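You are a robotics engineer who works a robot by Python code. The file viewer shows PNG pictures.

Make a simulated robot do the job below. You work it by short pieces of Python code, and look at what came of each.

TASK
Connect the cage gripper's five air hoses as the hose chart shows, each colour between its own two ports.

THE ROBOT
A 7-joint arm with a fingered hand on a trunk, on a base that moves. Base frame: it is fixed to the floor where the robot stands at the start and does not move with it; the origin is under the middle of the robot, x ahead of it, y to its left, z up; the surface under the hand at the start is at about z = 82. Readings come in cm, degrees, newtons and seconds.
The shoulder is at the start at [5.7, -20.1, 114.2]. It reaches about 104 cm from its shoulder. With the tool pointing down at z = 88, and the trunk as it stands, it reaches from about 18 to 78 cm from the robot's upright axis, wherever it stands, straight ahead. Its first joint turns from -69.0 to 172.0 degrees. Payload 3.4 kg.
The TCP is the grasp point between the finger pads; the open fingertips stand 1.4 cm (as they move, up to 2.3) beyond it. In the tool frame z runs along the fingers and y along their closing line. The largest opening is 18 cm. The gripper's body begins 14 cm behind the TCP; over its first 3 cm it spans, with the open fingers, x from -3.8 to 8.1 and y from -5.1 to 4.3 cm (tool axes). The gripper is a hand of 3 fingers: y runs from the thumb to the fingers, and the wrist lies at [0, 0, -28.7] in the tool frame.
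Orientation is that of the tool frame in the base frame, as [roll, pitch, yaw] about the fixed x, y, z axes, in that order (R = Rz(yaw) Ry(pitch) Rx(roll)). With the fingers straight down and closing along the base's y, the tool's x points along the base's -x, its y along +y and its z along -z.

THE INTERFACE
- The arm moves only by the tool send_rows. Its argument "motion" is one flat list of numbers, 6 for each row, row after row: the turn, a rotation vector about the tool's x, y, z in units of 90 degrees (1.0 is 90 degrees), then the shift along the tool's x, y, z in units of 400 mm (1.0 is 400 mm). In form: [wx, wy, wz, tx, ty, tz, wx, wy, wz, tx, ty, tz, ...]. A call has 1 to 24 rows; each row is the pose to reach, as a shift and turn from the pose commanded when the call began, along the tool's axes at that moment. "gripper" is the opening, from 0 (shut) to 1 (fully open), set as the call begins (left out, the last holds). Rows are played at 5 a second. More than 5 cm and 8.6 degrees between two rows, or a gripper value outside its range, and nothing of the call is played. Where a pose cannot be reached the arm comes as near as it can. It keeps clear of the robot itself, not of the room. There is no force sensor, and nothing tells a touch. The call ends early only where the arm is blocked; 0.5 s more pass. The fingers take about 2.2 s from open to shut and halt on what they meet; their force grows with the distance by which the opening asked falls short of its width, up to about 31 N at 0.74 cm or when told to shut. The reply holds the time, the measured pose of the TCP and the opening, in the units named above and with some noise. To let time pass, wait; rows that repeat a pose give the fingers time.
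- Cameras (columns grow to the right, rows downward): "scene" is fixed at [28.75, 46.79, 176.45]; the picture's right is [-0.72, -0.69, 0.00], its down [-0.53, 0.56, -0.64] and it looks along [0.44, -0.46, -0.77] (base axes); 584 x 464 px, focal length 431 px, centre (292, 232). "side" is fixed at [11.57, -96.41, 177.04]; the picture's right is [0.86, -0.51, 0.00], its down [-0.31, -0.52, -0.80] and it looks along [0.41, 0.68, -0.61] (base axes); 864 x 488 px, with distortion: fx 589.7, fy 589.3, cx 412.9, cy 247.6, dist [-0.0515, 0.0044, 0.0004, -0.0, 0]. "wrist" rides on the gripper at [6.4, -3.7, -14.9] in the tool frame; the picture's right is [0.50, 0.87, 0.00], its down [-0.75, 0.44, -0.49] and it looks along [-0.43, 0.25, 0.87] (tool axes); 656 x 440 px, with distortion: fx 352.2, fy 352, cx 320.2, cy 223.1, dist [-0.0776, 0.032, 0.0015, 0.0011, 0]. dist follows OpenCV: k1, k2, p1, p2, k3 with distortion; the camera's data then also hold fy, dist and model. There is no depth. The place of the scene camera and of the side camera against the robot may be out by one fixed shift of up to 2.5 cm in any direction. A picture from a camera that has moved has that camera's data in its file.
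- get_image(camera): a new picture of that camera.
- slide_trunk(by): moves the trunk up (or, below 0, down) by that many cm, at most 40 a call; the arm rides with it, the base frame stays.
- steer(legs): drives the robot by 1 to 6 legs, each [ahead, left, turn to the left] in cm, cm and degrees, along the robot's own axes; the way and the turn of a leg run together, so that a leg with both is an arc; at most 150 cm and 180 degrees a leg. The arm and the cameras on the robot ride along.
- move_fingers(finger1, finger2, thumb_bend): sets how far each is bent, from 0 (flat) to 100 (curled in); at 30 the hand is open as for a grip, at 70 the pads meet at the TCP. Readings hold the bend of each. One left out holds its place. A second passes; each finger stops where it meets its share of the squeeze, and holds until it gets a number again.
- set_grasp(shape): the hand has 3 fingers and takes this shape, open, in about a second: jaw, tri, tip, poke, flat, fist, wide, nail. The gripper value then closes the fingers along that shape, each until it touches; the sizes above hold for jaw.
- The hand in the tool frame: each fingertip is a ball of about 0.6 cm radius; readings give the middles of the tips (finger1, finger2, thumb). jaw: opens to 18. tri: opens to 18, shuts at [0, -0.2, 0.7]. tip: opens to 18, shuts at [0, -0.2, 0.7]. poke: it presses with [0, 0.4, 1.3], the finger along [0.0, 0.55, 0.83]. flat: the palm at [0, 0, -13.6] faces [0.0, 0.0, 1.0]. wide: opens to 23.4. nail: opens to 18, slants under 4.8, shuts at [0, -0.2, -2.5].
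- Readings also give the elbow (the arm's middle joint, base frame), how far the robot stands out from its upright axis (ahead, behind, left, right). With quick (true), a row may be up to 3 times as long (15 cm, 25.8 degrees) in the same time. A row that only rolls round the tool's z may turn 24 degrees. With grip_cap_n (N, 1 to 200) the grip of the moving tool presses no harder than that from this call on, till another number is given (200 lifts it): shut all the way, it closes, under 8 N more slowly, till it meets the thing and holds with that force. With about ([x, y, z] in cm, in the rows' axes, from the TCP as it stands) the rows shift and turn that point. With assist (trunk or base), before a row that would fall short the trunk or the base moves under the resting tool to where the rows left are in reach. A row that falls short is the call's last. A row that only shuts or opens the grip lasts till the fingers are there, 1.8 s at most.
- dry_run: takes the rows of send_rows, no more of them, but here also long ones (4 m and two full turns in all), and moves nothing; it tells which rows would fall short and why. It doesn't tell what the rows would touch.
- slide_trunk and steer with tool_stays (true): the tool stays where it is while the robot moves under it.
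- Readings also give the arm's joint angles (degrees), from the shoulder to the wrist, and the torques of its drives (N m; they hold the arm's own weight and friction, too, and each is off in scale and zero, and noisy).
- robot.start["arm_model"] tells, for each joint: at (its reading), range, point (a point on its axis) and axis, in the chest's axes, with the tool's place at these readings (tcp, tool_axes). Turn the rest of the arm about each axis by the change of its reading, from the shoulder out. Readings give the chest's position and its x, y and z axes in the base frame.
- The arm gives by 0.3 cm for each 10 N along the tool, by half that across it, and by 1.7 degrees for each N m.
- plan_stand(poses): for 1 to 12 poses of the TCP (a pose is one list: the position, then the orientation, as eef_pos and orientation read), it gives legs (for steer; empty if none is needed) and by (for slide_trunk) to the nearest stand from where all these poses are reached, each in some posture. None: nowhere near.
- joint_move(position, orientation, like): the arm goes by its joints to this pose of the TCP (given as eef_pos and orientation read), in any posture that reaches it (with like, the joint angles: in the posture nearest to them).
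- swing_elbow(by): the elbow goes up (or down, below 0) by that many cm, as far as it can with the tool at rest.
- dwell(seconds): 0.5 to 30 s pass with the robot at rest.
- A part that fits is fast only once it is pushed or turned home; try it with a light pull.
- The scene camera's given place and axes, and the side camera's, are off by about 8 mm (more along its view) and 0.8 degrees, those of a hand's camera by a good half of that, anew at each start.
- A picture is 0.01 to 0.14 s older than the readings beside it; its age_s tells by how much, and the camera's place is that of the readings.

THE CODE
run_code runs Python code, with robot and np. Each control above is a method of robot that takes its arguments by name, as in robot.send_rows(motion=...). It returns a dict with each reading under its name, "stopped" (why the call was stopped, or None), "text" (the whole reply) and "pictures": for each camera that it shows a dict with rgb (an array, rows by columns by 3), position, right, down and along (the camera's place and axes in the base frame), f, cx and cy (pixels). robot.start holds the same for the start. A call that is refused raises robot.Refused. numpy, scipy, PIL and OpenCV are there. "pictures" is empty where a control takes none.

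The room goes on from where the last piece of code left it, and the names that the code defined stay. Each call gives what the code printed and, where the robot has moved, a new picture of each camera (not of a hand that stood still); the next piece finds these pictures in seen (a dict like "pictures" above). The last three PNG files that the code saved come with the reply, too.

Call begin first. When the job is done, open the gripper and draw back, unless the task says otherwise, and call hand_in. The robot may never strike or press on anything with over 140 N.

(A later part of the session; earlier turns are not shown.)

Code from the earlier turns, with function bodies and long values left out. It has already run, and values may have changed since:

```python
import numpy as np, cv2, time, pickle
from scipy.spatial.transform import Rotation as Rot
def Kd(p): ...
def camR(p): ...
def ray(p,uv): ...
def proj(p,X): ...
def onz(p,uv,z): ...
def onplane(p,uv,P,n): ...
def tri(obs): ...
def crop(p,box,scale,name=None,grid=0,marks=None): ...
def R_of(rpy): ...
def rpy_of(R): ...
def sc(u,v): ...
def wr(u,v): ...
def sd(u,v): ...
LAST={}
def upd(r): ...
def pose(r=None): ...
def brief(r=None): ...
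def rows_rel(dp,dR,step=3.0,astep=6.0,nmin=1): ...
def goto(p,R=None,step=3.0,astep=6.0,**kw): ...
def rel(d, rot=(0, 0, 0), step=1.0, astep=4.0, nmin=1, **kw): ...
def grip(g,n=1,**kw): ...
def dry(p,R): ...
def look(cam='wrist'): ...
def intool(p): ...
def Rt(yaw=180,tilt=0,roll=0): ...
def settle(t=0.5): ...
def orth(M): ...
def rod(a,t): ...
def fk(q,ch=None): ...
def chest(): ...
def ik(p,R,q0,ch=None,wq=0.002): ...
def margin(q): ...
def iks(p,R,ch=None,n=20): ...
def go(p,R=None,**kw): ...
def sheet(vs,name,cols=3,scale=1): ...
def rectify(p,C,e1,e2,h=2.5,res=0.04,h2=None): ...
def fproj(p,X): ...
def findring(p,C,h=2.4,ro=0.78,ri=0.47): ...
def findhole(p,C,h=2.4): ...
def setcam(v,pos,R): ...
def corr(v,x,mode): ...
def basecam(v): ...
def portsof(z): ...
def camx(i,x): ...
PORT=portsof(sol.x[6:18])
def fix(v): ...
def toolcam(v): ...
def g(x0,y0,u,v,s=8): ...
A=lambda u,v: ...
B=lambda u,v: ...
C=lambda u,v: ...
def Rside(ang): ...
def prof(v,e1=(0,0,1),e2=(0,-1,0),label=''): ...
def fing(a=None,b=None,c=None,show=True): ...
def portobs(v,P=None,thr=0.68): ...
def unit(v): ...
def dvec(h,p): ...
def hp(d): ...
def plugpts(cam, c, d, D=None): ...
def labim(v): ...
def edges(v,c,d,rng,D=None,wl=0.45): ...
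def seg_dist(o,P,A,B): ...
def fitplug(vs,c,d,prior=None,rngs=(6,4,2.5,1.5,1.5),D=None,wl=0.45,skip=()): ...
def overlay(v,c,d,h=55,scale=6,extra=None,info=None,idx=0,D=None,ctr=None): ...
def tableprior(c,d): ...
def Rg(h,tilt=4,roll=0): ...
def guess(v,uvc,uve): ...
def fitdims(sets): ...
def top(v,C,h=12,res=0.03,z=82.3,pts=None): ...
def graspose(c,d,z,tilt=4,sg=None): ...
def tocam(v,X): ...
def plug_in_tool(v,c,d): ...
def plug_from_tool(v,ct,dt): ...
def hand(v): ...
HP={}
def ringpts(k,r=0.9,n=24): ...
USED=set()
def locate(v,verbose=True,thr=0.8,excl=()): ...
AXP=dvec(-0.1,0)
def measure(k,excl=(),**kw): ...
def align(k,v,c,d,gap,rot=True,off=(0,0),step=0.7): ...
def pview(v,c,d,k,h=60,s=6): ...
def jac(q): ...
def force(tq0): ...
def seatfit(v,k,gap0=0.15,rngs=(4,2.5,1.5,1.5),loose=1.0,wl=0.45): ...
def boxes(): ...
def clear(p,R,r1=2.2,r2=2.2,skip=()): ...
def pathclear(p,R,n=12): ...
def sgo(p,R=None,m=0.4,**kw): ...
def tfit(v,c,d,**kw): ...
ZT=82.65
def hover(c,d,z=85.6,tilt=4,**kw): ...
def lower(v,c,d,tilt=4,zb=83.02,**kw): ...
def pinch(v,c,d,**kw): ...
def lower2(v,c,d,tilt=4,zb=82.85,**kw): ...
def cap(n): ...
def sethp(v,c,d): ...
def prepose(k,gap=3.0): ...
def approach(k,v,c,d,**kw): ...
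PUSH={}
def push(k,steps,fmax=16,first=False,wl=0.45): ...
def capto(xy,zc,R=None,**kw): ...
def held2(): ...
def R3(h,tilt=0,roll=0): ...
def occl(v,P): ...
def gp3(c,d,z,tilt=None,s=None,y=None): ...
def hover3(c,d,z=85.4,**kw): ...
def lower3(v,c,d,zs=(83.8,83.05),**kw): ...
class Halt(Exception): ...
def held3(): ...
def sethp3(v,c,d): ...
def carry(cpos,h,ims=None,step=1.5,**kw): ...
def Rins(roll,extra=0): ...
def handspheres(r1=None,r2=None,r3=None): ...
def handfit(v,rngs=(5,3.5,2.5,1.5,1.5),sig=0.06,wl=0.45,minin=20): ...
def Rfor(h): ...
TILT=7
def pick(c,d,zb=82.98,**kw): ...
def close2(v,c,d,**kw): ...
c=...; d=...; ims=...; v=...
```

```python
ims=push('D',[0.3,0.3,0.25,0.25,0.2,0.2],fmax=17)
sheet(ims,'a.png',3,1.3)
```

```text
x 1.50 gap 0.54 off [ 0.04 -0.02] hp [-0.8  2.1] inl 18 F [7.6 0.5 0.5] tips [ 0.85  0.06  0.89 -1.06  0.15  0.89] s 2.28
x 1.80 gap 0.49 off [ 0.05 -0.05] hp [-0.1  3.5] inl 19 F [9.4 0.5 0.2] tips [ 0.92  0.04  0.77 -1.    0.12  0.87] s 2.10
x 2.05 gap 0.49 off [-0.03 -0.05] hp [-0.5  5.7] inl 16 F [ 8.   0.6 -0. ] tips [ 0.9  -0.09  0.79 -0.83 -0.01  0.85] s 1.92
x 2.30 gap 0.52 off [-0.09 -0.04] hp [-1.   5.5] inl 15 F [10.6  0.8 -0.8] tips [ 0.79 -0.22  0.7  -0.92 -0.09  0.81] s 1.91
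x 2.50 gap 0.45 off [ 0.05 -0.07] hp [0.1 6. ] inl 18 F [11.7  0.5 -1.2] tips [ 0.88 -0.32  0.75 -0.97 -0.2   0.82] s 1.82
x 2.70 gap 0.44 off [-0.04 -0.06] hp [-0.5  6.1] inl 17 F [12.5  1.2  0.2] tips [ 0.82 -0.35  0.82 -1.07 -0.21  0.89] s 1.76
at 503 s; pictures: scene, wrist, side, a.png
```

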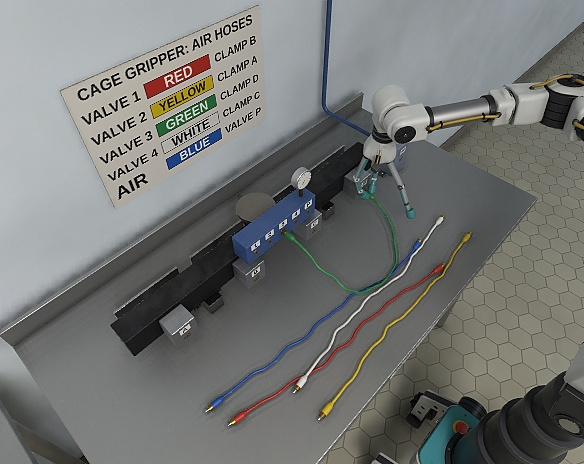

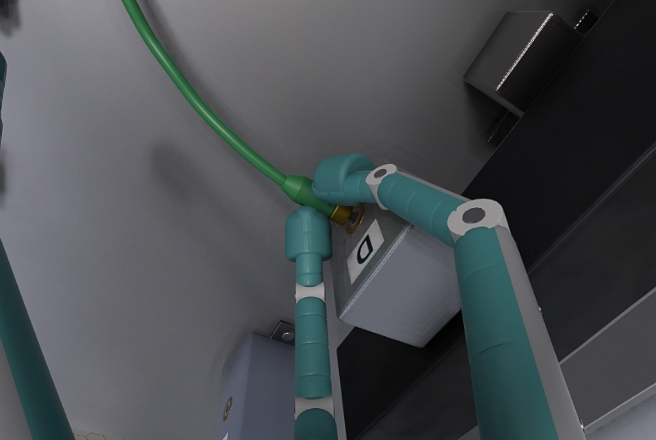

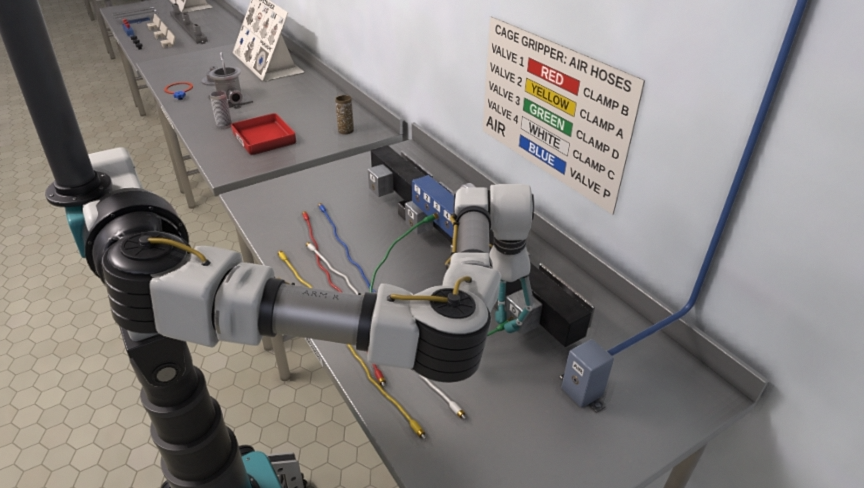

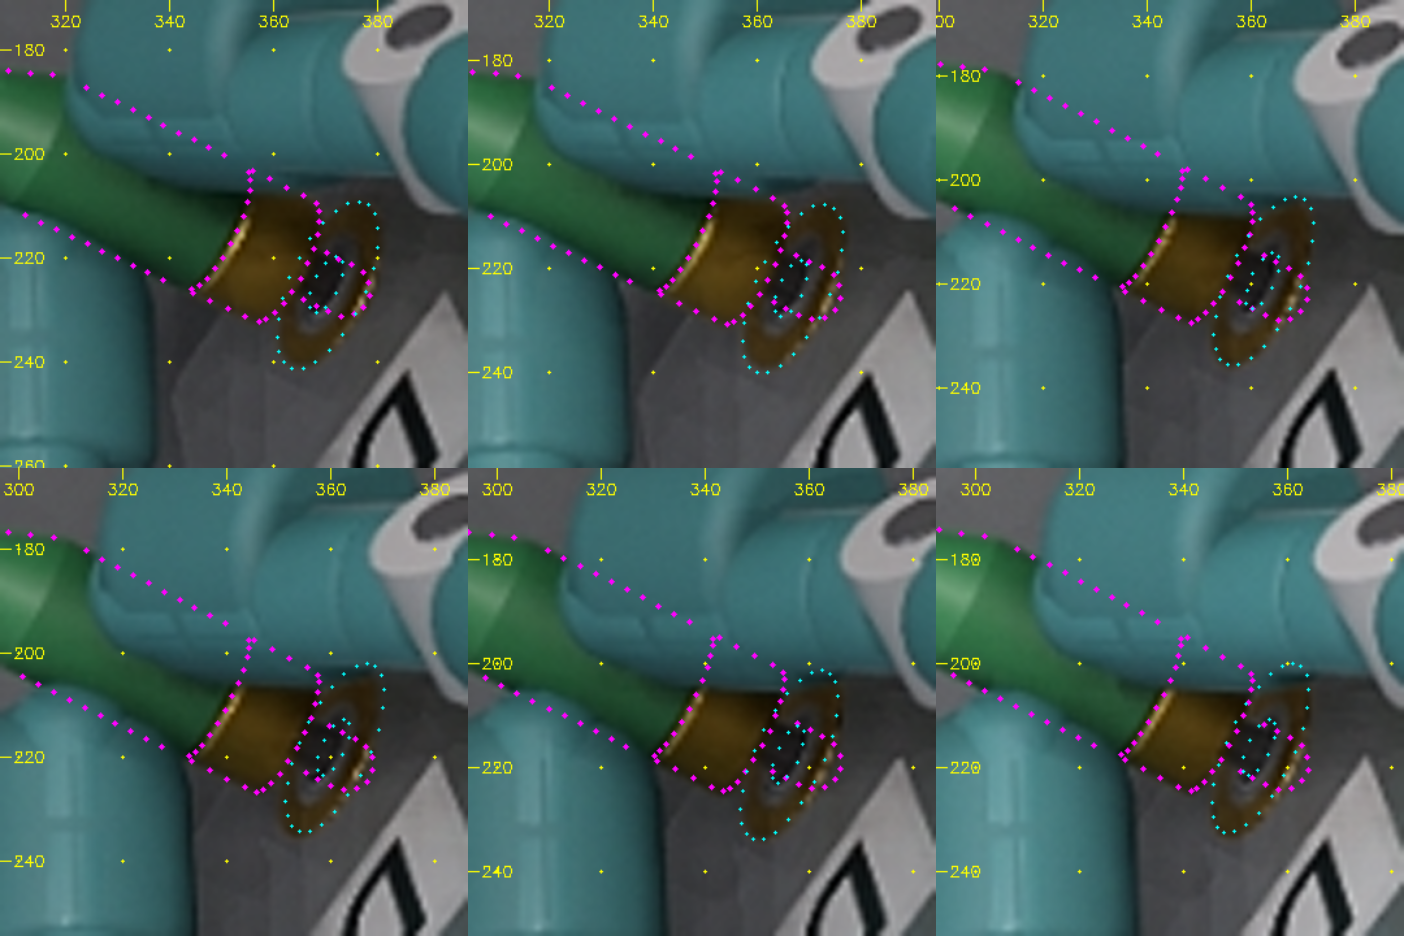

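```python
def probe(k,wl=0.45,loose=1):
    v=locate(fix(look()),verbose=False,excl=(k,)); F=force(PUSH['tq0']); cands=[]
    for g0 in (PUSH['gap'],max(PUSH['gap']-0.3,0.05),PUSH['gap']+0.3):
        def prior(c,d):
            e=c+d*(PORT[k][0]-c[0])-PORT[k]; return np.array([e[1]/0.1,e[2]/0.06,(d[1]-AXP[1])/0.1,d[2]/(0.08*loose)])
        c,d,info=fitplug([v],PORT[k]-AXP*g0,AXP,prior,rngs=(5,3,2,1.5),skip=('nip','cf','collar') if g0<0.4 else ('nip',),wl=wl); cands.append((info['inl']/max(1,info['n'])*(info['n']>8),c,d,info))
    _,c,d,info=max(cands,key=lambda t:t[0]); PUSH['gap']=PORT[k][0]-c[0]; tp=v['tips']; ct,dt=plug_in_tool(v,c,d); ym=tp[:2,1].mean(); g=ct+dt*(ym-ct[1])/dt[1]
    print('gap %.2f'%PUSH['gap'],'off',np.round((c-PORT[k])[1:],2),'hp',np.round(hp(d),1),'inl',info['inl'],info['n'],'F',np.round(F,1),'tips',tp[:2].ravel(),'s %.2f'%(ct[1]-ym),'piv',np.round(g[[0,2]],2),'tcp',np.round(hand(v)[0],2))
    return v,c,d
ims=[]
for dx in (-0.5,-0.4,-0.3):
    rel([dx,0,0],step=0.25); settle(); v,c,d=probe('D'); ims.append(pview(v,c,d,'D',55,4))
sheet(ims,'a.png',3,1.2)
```

```text
gap 0.45 off [-0.07 -0.08] hp [-0.3  7.5] inl 30 31 F [ 6.1  0.6 -0.4] tips [ 0.87 -0.21  0.84 -1.   -0.14  0.76] s 1.80 piv [-0.04  1.32] tcp [ 73.69 -30.36  88.52]
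gap 0.49 off [-0.1  -0.07] hp [-0.8  5.9] inl 32 32 F [ 3.   0.3 -0.1] tips [ 0.98  0.14  0.97 -0.92  0.19  0.94] s 1.74 piv [-0.03  1.37] tcp [ 73.37 -30.39  88.63]
gap 0.48 off [-0.01 -0.06] hp [-1.1  5.5] inl 31 31 F [ 0.4 -0.4 -0.7] tips [ 0.99  0.28  0.93 -0.91  0.43  0.88] s 1.80 piv [-0.03  1.43] tcp [ 73.12 -30.28  88.69]
at 506 s; pictures: scene, wrist, side, a.png
```

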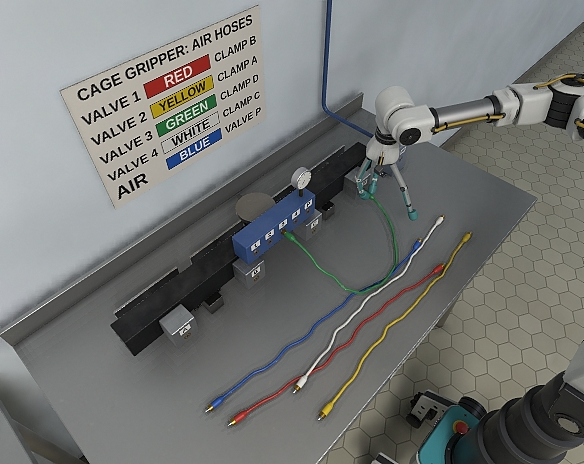

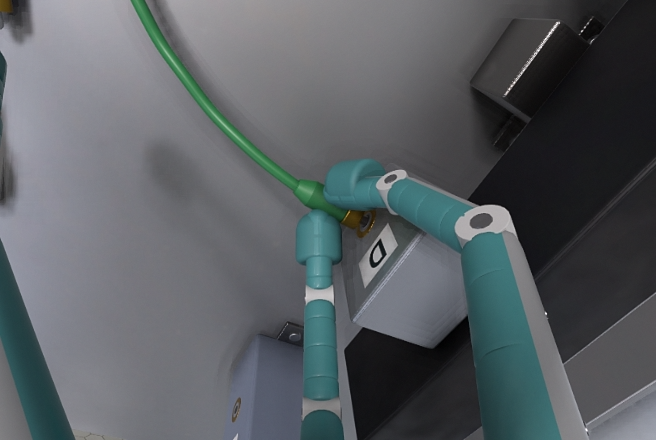

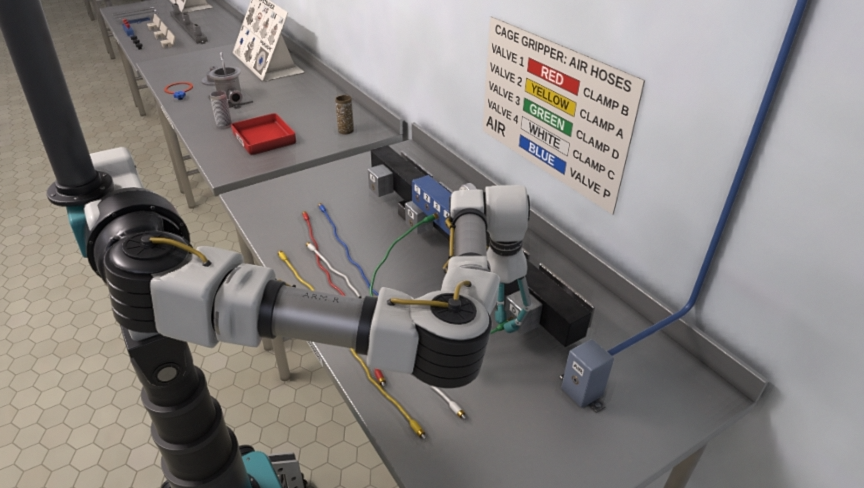

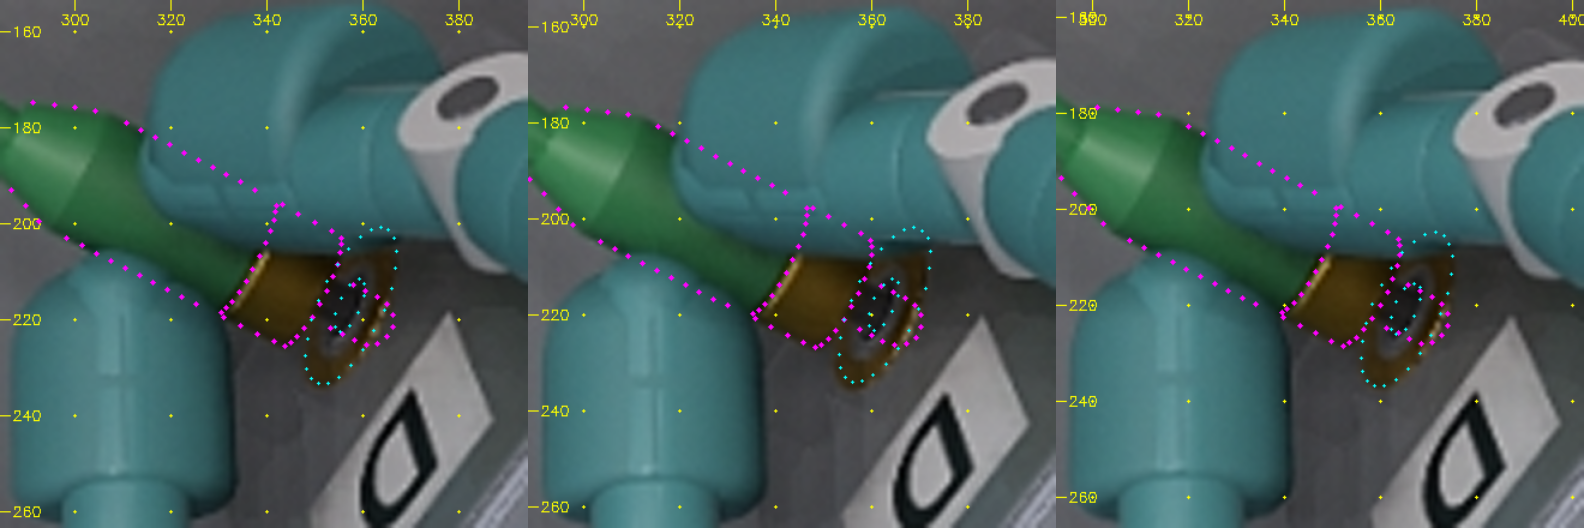

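```python
ims=[]
fing(66.5,66.5); fing(64,64); settle(); v,c,d=probe('D'); ims.append(pview(v,c,d,'D',55,4))
def regrip_pose(v,c,d,tilt=14,s=2.25,dz=0.0):
    R=Rg(0,tilt); g=c-d*s+[0,0,dz]; p=g-R@np.array([0,0.62,0.88]); t,Rh=hand(v)
    print('clear',clear(p,R))
    return rel(p-t,Rot.from_matrix(R@Rh.T).as_rotvec(degrees=True),step=0.3,astep=2)
if PUSH['gap']<0.6:
    regrip_pose(v,c,d); settle(); v,c,d=probe('D'); ims.append(pview(v,c,d,'D',55,4))
sheet(ims,'a.png',2,1.3)
```

```text
(66.5, 66.5, None) [[1.45, 0.68, 0.79], [-1.46, 0.77, 0.81], [-0.1, -13.8, -1.48]] [66.0, 66.0, 0.0] None
(64, 64, None) [[1.56, 0.94, 0.76], [-1.67, 1.06, 0.81], [-0.1, -13.8, -1.48]] [64.0, 64.0, 0.0] None
gap 0.46 off [ 0.03 -0.03] hp [-1.4  3.5] inl 60 60 F [-0.1  0.2  0.7] tips [ 1.56  0.94  0.76 -1.67  1.06  0.81] s 1.12 piv [0.02 1.28] tcp [ 73.18 -30.28  88.62]
clear [(0.74, 'clampD', 19), (6.19, 'beam', 19), (10.44, 'air', 26)]
gap 0.46 off [ 0.   -0.03] hp [-0.5  5.5] inl 59 59 F [ 0.5 -0.1 -1.5] tips [ 1.56  0.94  0.76 -1.78  0.99  0.85] s 1.89 piv [-0.06  0.97] tcp [ 72.31 -30.27  88.01]
at 511 s; pictures: scene, wrist, side, a.png
```

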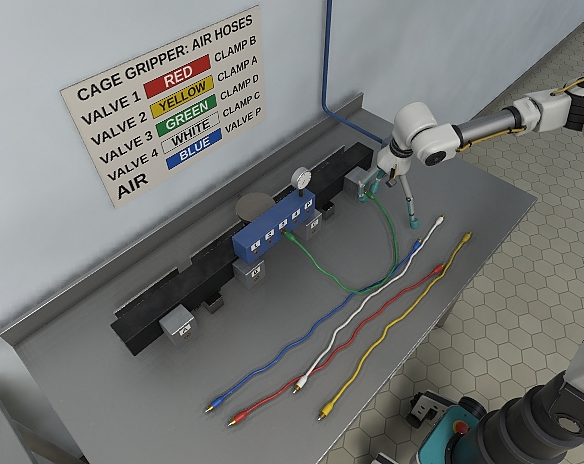

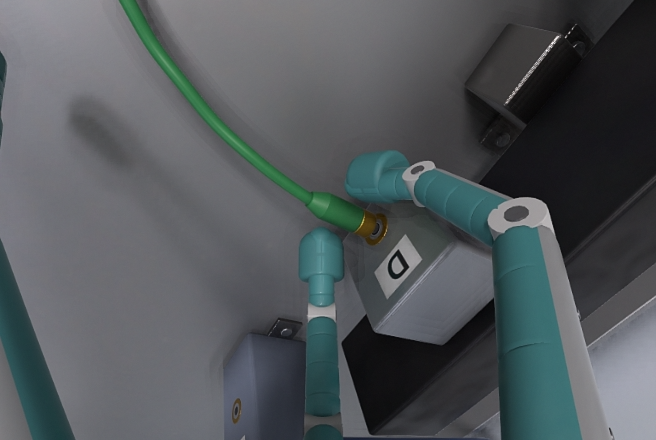

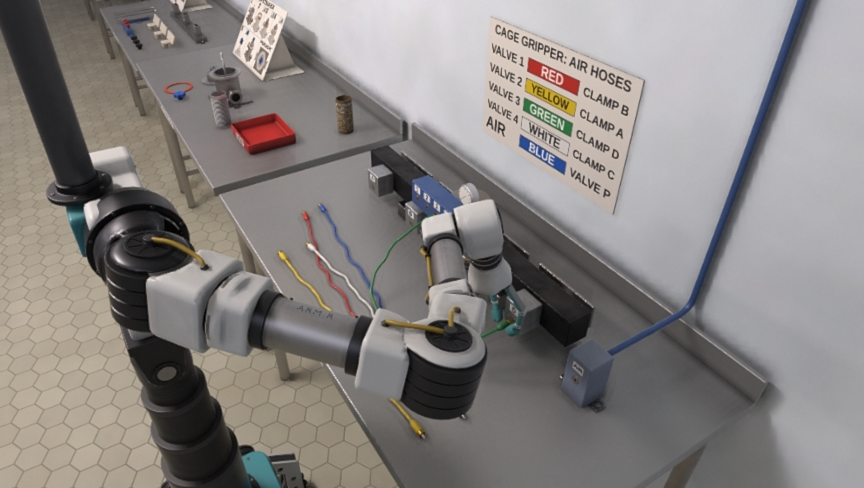

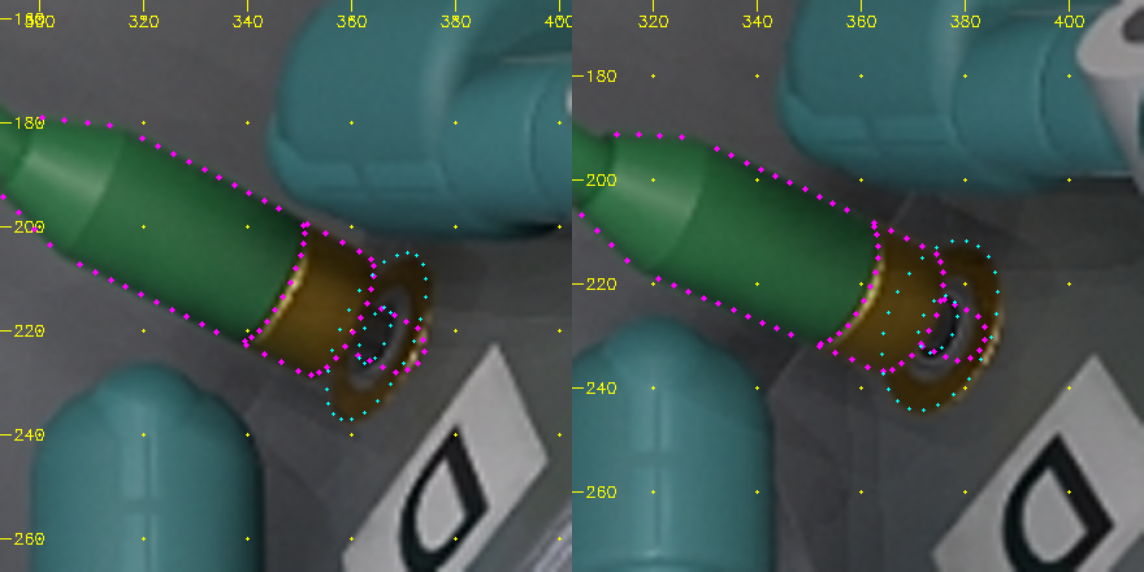

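```python
rel([0,-0.03,-0.15]); fing(70,70); settle(); v,c,d=probe('D'); ims=[pview(v,c,d,'D',55,4)]
rel([0,0,np.clip(d[2]*2.6,-0.1,0.22)]); settle(); PUSH['tq0']=np.array(LAST['joint torques']); v,c,d=probe('D'); ims.append(pview(v,c,d,'D',55,4))
def drive(k,steps,fmax=17,smin=1.7,**kw):
    ims=[]
    for dx in steps:
        rel([dx,0,0],step=0.25); settle(); v,c,d=probe(k,**kw); ims.append(pview(v,c,d,k,45,4))
        ct,dt=plug_in_tool(v,c,d); s_=ct[1]-v['tips'][:2,1].mean()
        if not held2(): print('grip changed'); break
        if dx>0 and (PUSH['gap']<0.2 or force(PUSH['tq0'])[0]>fmax or s_<smin): break
    return ims
sheet(ims,'b.png',2)
ims=drive('D',[0.5,0.4,0.3,0.25,0.25,0.25]); sheet(ims,'a.png',3,1.2)
```

```text
(70, 70, None) [[1.01, 0.47, 1.03], [-0.97, 0.38, 0.98], [-0.1, -13.8, -1.48]] [68.0, 67.0, 0.0] None
gap 0.48 off [ 0.02 -0.07] hp [-0.9  7.3] inl 46 46 F [-3.2 -0.2 -4. ] tips [ 1.01  0.47  1.03 -0.97  0.38  0.98] s 2.25 piv [-0.    0.96] tcp [ 72.47 -30.29  87.98]
gap 0.48 off [ 0.05 -0.03] hp [-0.2  6.6] inl 37 37 F [0. 0. 0.] tips [ 1.01  0.47  1.03 -0.97  0.38  0.98] s 2.23 piv [-0.    1.01] tcp [ 72.47 -30.29  88.1 ]
gap 0.50 off [ 0.05 -0.04] hp [-0.7  5.8] inl 41 42 F [ 4.8 -0.2 -0.4] tips [ 1.08  0.26  0.89 -1.01  0.22  0.93] s 2.13 piv [0.02 0.9 ] tcp [ 72.76 -30.3   88.07]
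gap 0.49 off [ 0.06 -0.04] hp [-0.4  6.2] inl 40 40 F [ 8.1  0.  -0.6] tips [ 1.08 -0.13  0.76 -1.   -0.15  0.83] s 2.23 piv [0.04 0.81] tcp [ 73.06 -30.31  88.05]
gap 0.46 off [-0.02 -0.06] hp [-0.2  6.5] inl 39 39 F [9.5 0.3 0.4] tips [ 0.98 -0.2   0.77 -0.99 -0.23  0.82] s 2.16 piv [0.02 0.79] tcp [ 73.25 -30.38  88.03]
gap 0.48 off [ 0.02 -0.05] hp [-0.7  6.6] inl 46 46 F [11.1 -0.3  0.4] tips [ 1.01 -0.39  0.78 -1.05 -0.37  0.82] s 2.15 piv [0.01 0.75] tcp [ 73.4  -30.32  88.04]
gap 0.50 off [ 0.01 -0.04] hp [-0.3  6.6] inl 40 40 F [13.2  0.2 -0.2] tips [ 1.01 -0.48  0.68 -1.   -0.48  0.81] s 2.09 piv [0.04 0.69] tcp [ 73.56 -30.36  88.02]
gap 0.49 off [ 0.   -0.03] hp [-0.9  6.5] inl 42 42 F [15.2  0.5 -0.3] tips [ 1.   -0.57  0.63 -1.08 -0.57  0.74] s 2.00 piv [0.02 0.65] tcp [ 73.75 -30.34  88.02]
at 521 s; pictures: scene, wrist, side, b.png, a.png
```

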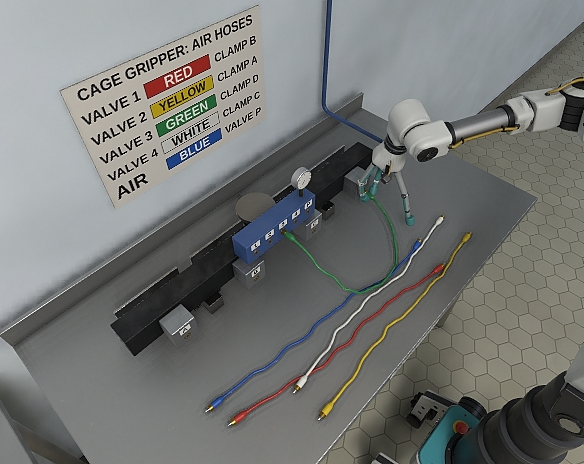

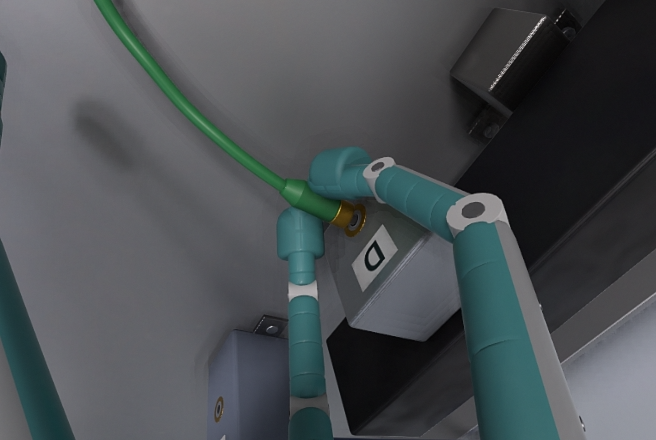

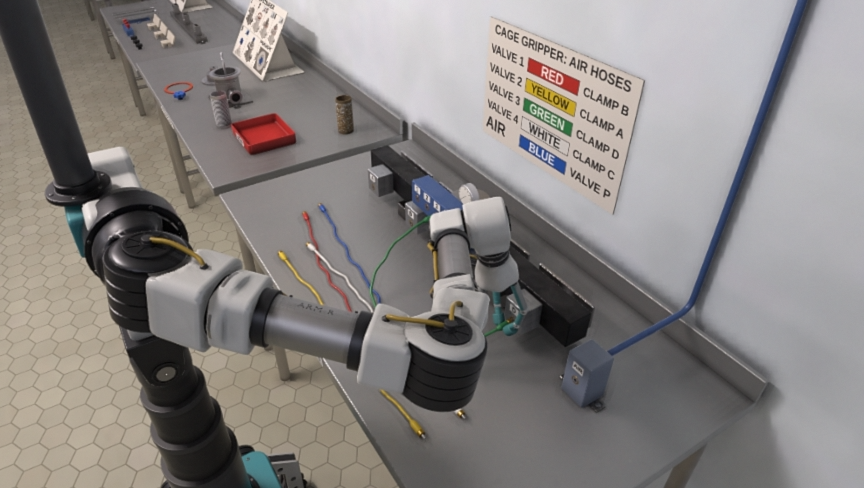

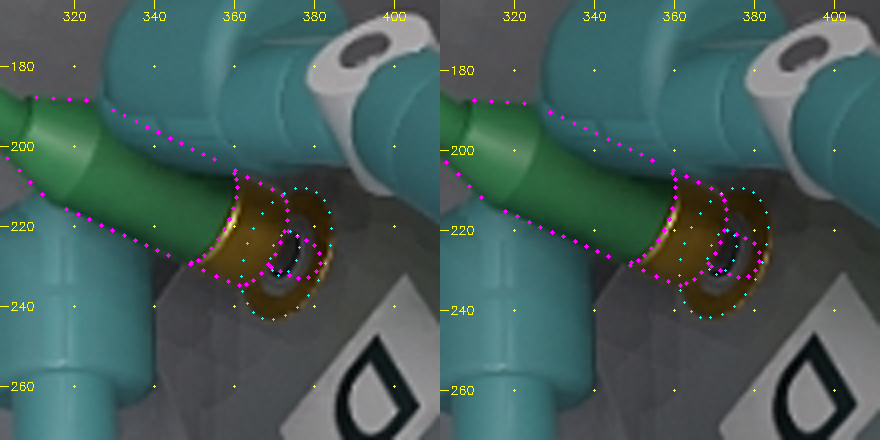

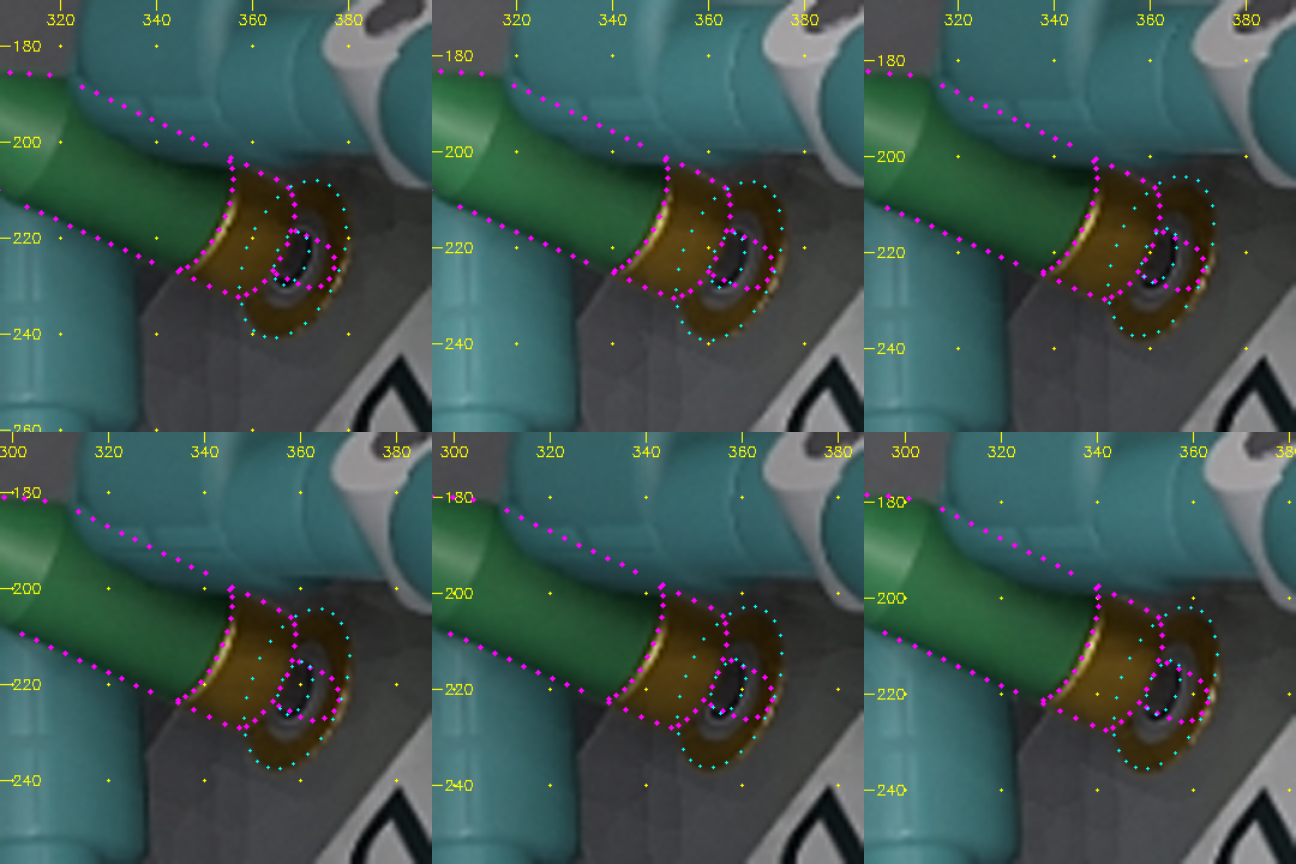

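```python
ims=[]
for i in range(4):
    rel([0,0,0.13]); settle(); v,c,d=probe('D'); ims.append(pview(v,c,d,'D',45,4))
    if PUSH['gap']<0.2 or hp(d)[1]<0.5: break
sheet(ims,'a.png',2,1.4)
```

```text
gap 0.48 off [ 0.02 -0.04] hp [-0.4  6.7] inl 39 39 F [14.3 -0.4  1.2] tips [ 1.   -0.57  0.63 -1.08 -0.57  0.74] s 2.01 piv [0.03 0.68] tcp [ 73.75 -30.35  88.04]
gap 0.48 off [ 0.07 -0.01] hp [0.2 4.9] inl 40 40 F [14.1 -0.3  1.6] tips [ 1.   -0.57  0.63 -1.08 -0.57  0.74] s 2.01 piv [0.02 0.73] tcp [ 73.72 -30.3   88.17]
gap 0.40 off [-0.01  0.02] hp [1.2 2.5] inl 40 40 F [13.8 -0.2  1.8] tips [ 1.   -0.57  0.63 -1.08 -0.57  0.74] s 1.99 piv [0.01 0.74] tcp [ 73.8  -30.42  88.3 ]
gap 0.40 off [0.01 0.05] hp [1.1 1.2] inl 40 40 F [12.7 -0.2  2.1] tips [ 1.   -0.57  0.63 -1.08 -0.57  0.74] s 2.00 piv [0.01 0.77] tcp [ 73.76 -30.38  88.4 ]
at 525 s; pictures: scene, wrist, side, a.png
```

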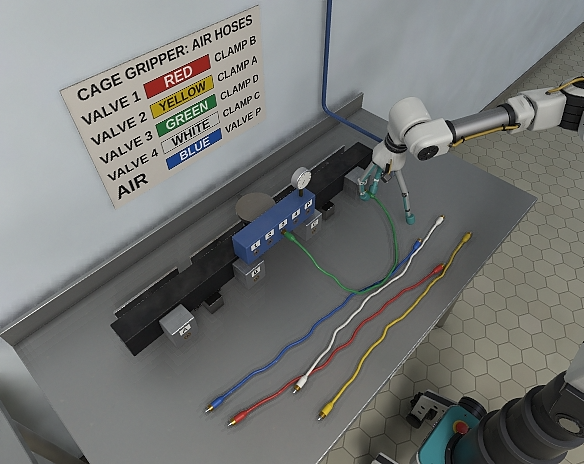

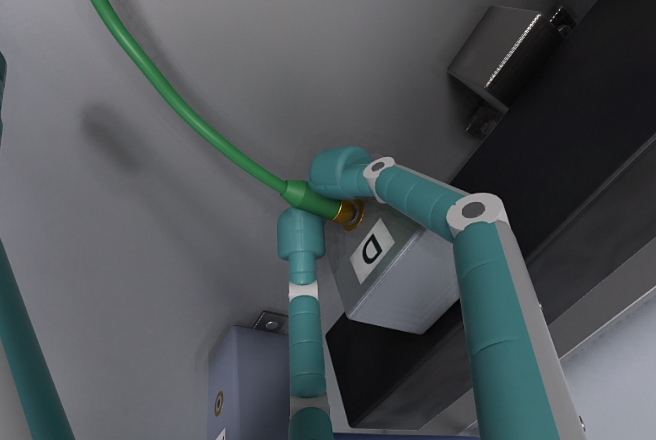

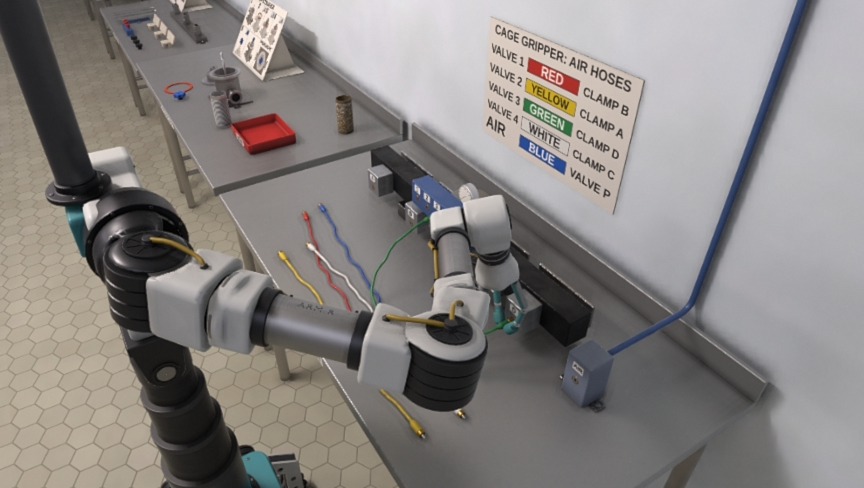

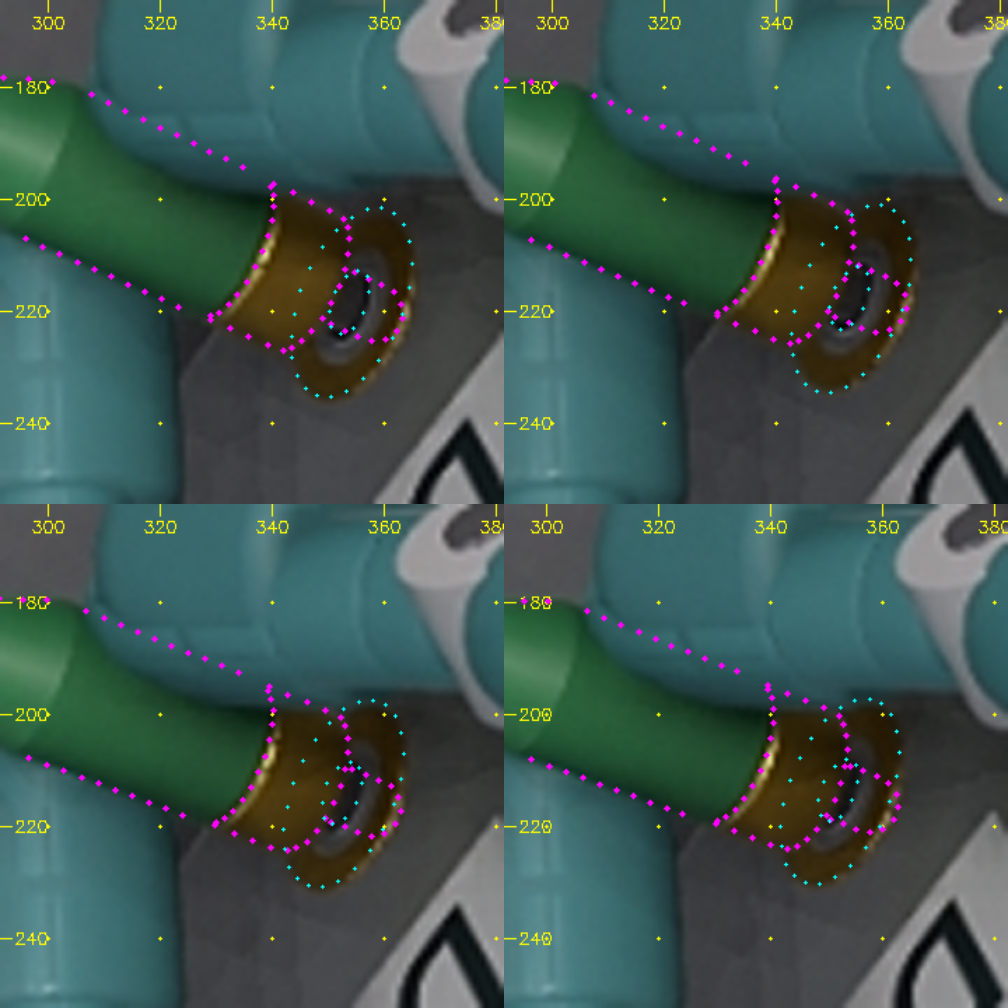

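```python
ims=drive('D',[0.2,0.2,0.2,0.2],fmax=20); sheet(ims,'a.png',2,1.4)
```

```text
gap 0.36 off [0.05 0.04] hp [-0.1  1.9] inl 37 37 F [15.1  0.5  1.7] tips [ 1.   -0.73  0.72 -1.07 -0.65  0.75] s 2.07 piv [-0.02  0.78] tcp [ 73.86 -30.28  88.4 ]
gap -0.02 off [-0.02  0.01] hp [ 0.2 -0.3] inl 26 26 F [12.3  0.1  2.1] tips [ 1.   -0.73  0.72 -1.07 -0.65  0.75] s 2.05 piv [-0.01  0.78] tcp [ 74.24 -30.36  88.46]
at 527 s; pictures: scene, wrist, side, a.png
```

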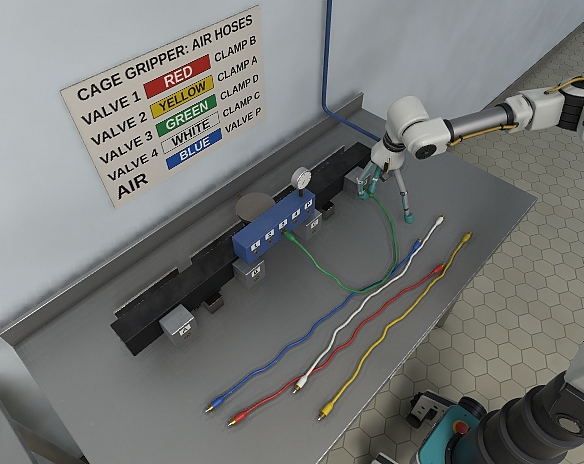

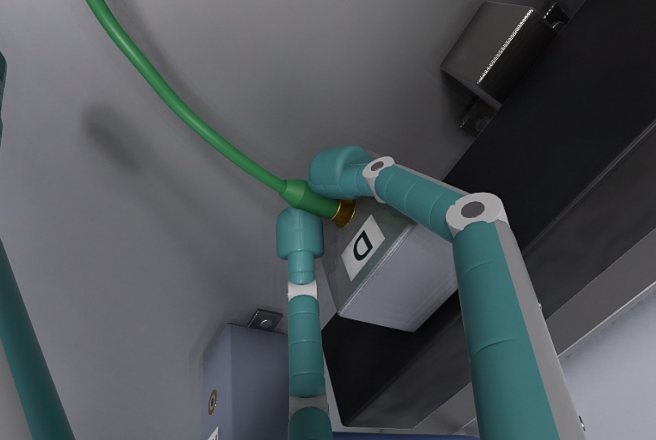

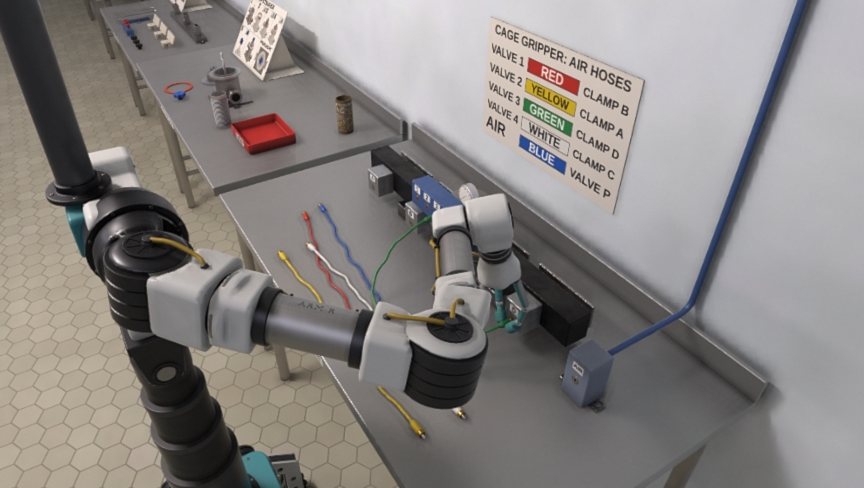

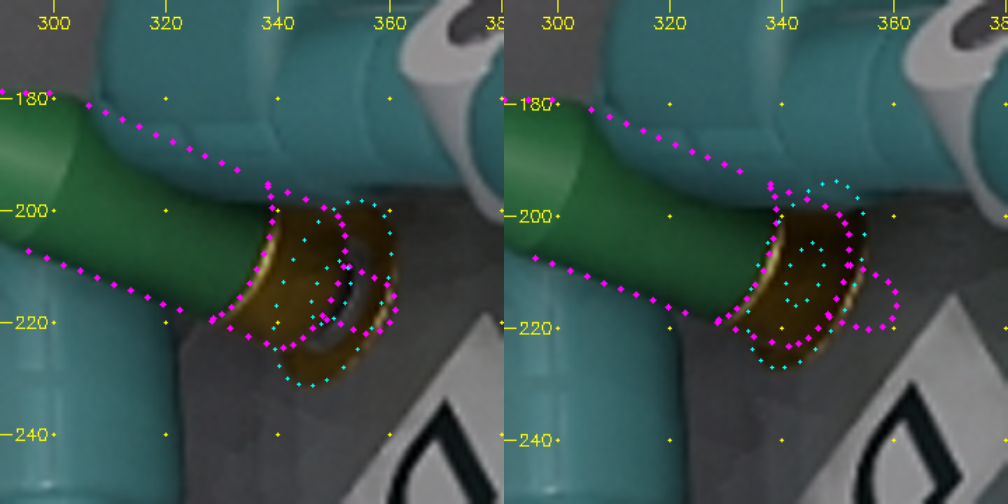

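```python
def tipy(): return float(np.mean(np.array(LAST['fingertips'])[:2,1]))
def finish(k,wl=0.45,b=64,up=((-0.6,0,3.2),(-4,0,4))):
    ims=[]
    dx=(0.42-tipy())*1.45
    rel([-dx,0,0],step=0.35); settle(); v,c,d=probe(k,wl); g0=PUSH['gap']
    dx2=max(0.3,(0.72-tipy())*1.6); rel([-dx2,0,0],step=0.25); settle(); v,c,d=probe(k,wl); g1=PUSH['gap']; ims.append(pview(v,c,d,k,45,5))
    if g1>0.25: print('NOT LATCHED'); return ims
    rel([max(0,(tipy()-0.42)*1.6),0,0],step=0.3); settle()
    fing(66.5,66.5,show=False); fing(b,b,show=False); settle(); v,c,d=probe(k,wl); ims.append(pview(v,c,d,k,45,5)); USED.add(k)
    print('DONE',k,'gaps',g0,g1,PUSH['gap'])
    for u in up: rel(u,step=1.2)
    return ims
ims=finish('D'); sheet(ims,'a.png',2)
sgo((58,-25,102),Rg(0,5)); fing(30,30,30,False)
sgo((52,-22,104),Rg(60,0)); settle(); v=fix(look()); vA=v
sgo((52,0,104),Rg(60,0)); settle(); v=fix(look()); vB=v
sheet([top(vA,[60,-25],24,0.06),top(vB,[60,15],24,0.06)][::-1],'b.png',2)
```

```text
gap -0.04 off [-0.02  0.02] hp [ 0.3 -0.5] inl 20 20 F [ 0.2 -0.4  2.8] tips [ 1.04  0.18  0.9  -0.98  0.24  0.91] s 2.12 piv [-0.01  1.02] tcp [ 73.24 -30.36  88.49]
gap -0.09 off [-0.05 -0.01] hp [ 1.7 -0.2] inl 19 19 F [-5.2 -0.3  2.9] tips [ 1.05  0.75  1.02 -1.    0.73  1.02] s 2.20 piv [-0.07  1.25] tcp [ 72.63 -30.39  88.54]
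gap 0.04 off [-0.06 -0.01] hp [-0.4 -1.5] inl 40 40 F [3.4 0.1 0.3] tips [ 1.7   1.05  0.78 -1.7   1.01  0.77] s 1.68 piv [0.01 1.3 ] tcp [ 72.74 -30.4   88.57]
DONE D gaps -0.03581214481448569 -0.08586229977622395 0.04398154682007771
at 545 s; pictures: scene, wrist, side, a.png, b.png
```

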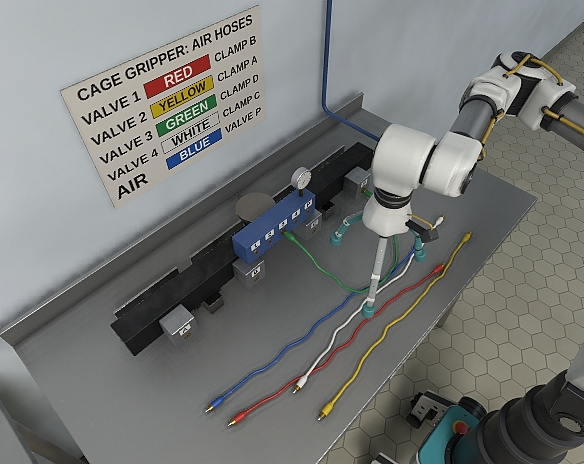

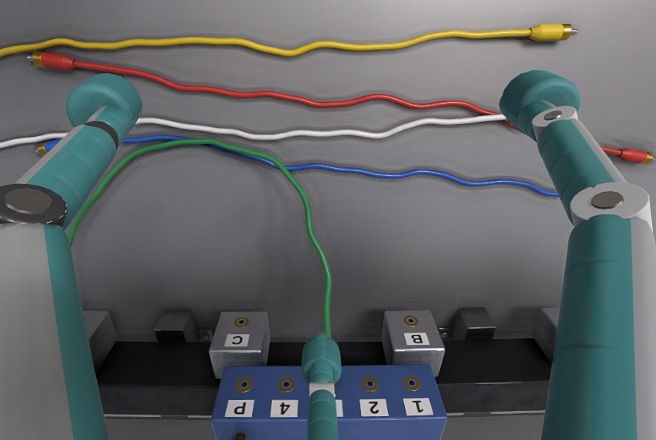

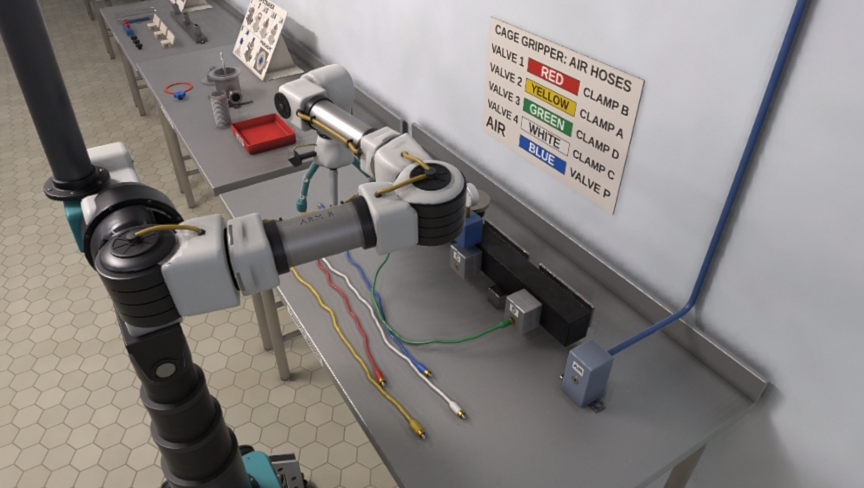

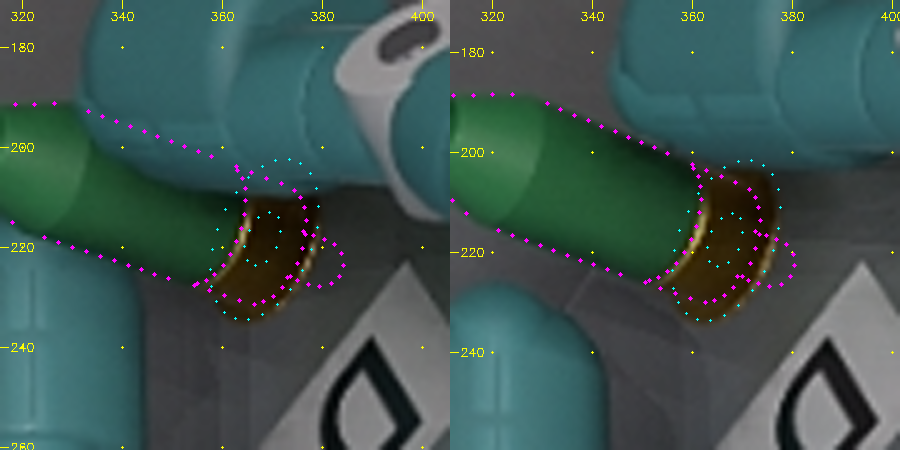

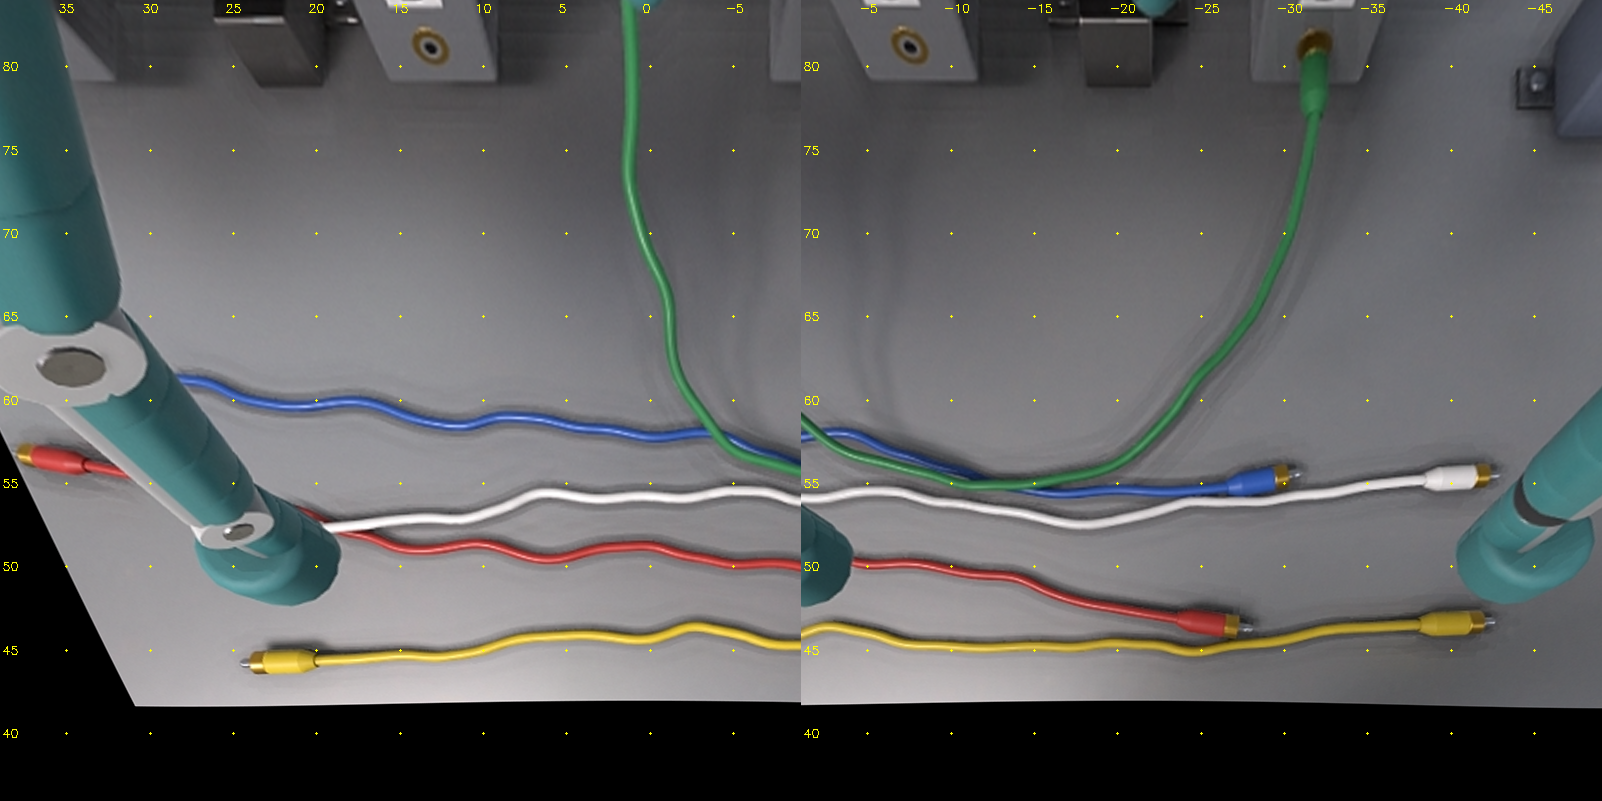

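```python
fing(63,63,0,False)
assert sgo((54,-25,100),Rg(0,5)); assert sgo((55,-38,95),Rg(-86,7)); settle(); brief(); v=fix(look())
c,d=tfit(v,np.array([55.35,-41.65,ZT]),dvec(-86,0))
SG=2.25; TILT=7; ims=[overlay(v,c,d,45,5)]
v,c,d=pick(c,d,zb=82.95); ims.append(overlay(v,c,d,45,5)); sheet(ims,'a.png',2); brief()
```

```text
t 553.7 pos [55.15, -38.15, 95.0] rpy [173.0, -0.1, 4.0] w 13.69 stop None q [83.8, 66.4, -87.2, 131.9, 81.2, -95.1, 151.4]
table plug [ 55.352 -41.768  82.732] [-86.652  -1.565] inl 60 60
clear [(12.62, 'plugD', 42), (13.18, 'clampD', 42), (15.47, 'air', 10)]
table plug [ 55.326 -41.83   82.78 ] [-86.497  -1.289] inl 44 45
table plug [ 55.373 -41.747  82.807] [-86.471  -1.876] inl 59 60
  in tool (array([0.052, 2.869, 1.87 ]), array([-0.001,  0.988,  0.157])) tcp [ 55.123 -38.676  84.303] [13.95, 3.37, 8.21, 2.63] [[1.92, 1.09, 0.75], [-1.92, 1.03, 0.69]]
table plug [ 55.369 -41.749  82.792] [-86.458  -2.03 ] inl 60 60
  in tool (array([0.033, 2.931, 1.106]), array([0.001, 0.987, 0.159])) tcp [ 55.149 -38.712  83.526] [14.21, 3.05, 8.26, 2.15] [[1.92, 1.09, 0.75], [-1.92, 1.03, 0.69]]
t 559.8 pos [55.12, -38.51, 83.51] rpy [172.9, -0.1, 3.4] w 13.68 stop None q [74.5, 64.5, -96.3, 126.9, 67.1, -83.8, 152.2]
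at 560 s; pictures: scene, wrist, side, a.png
```

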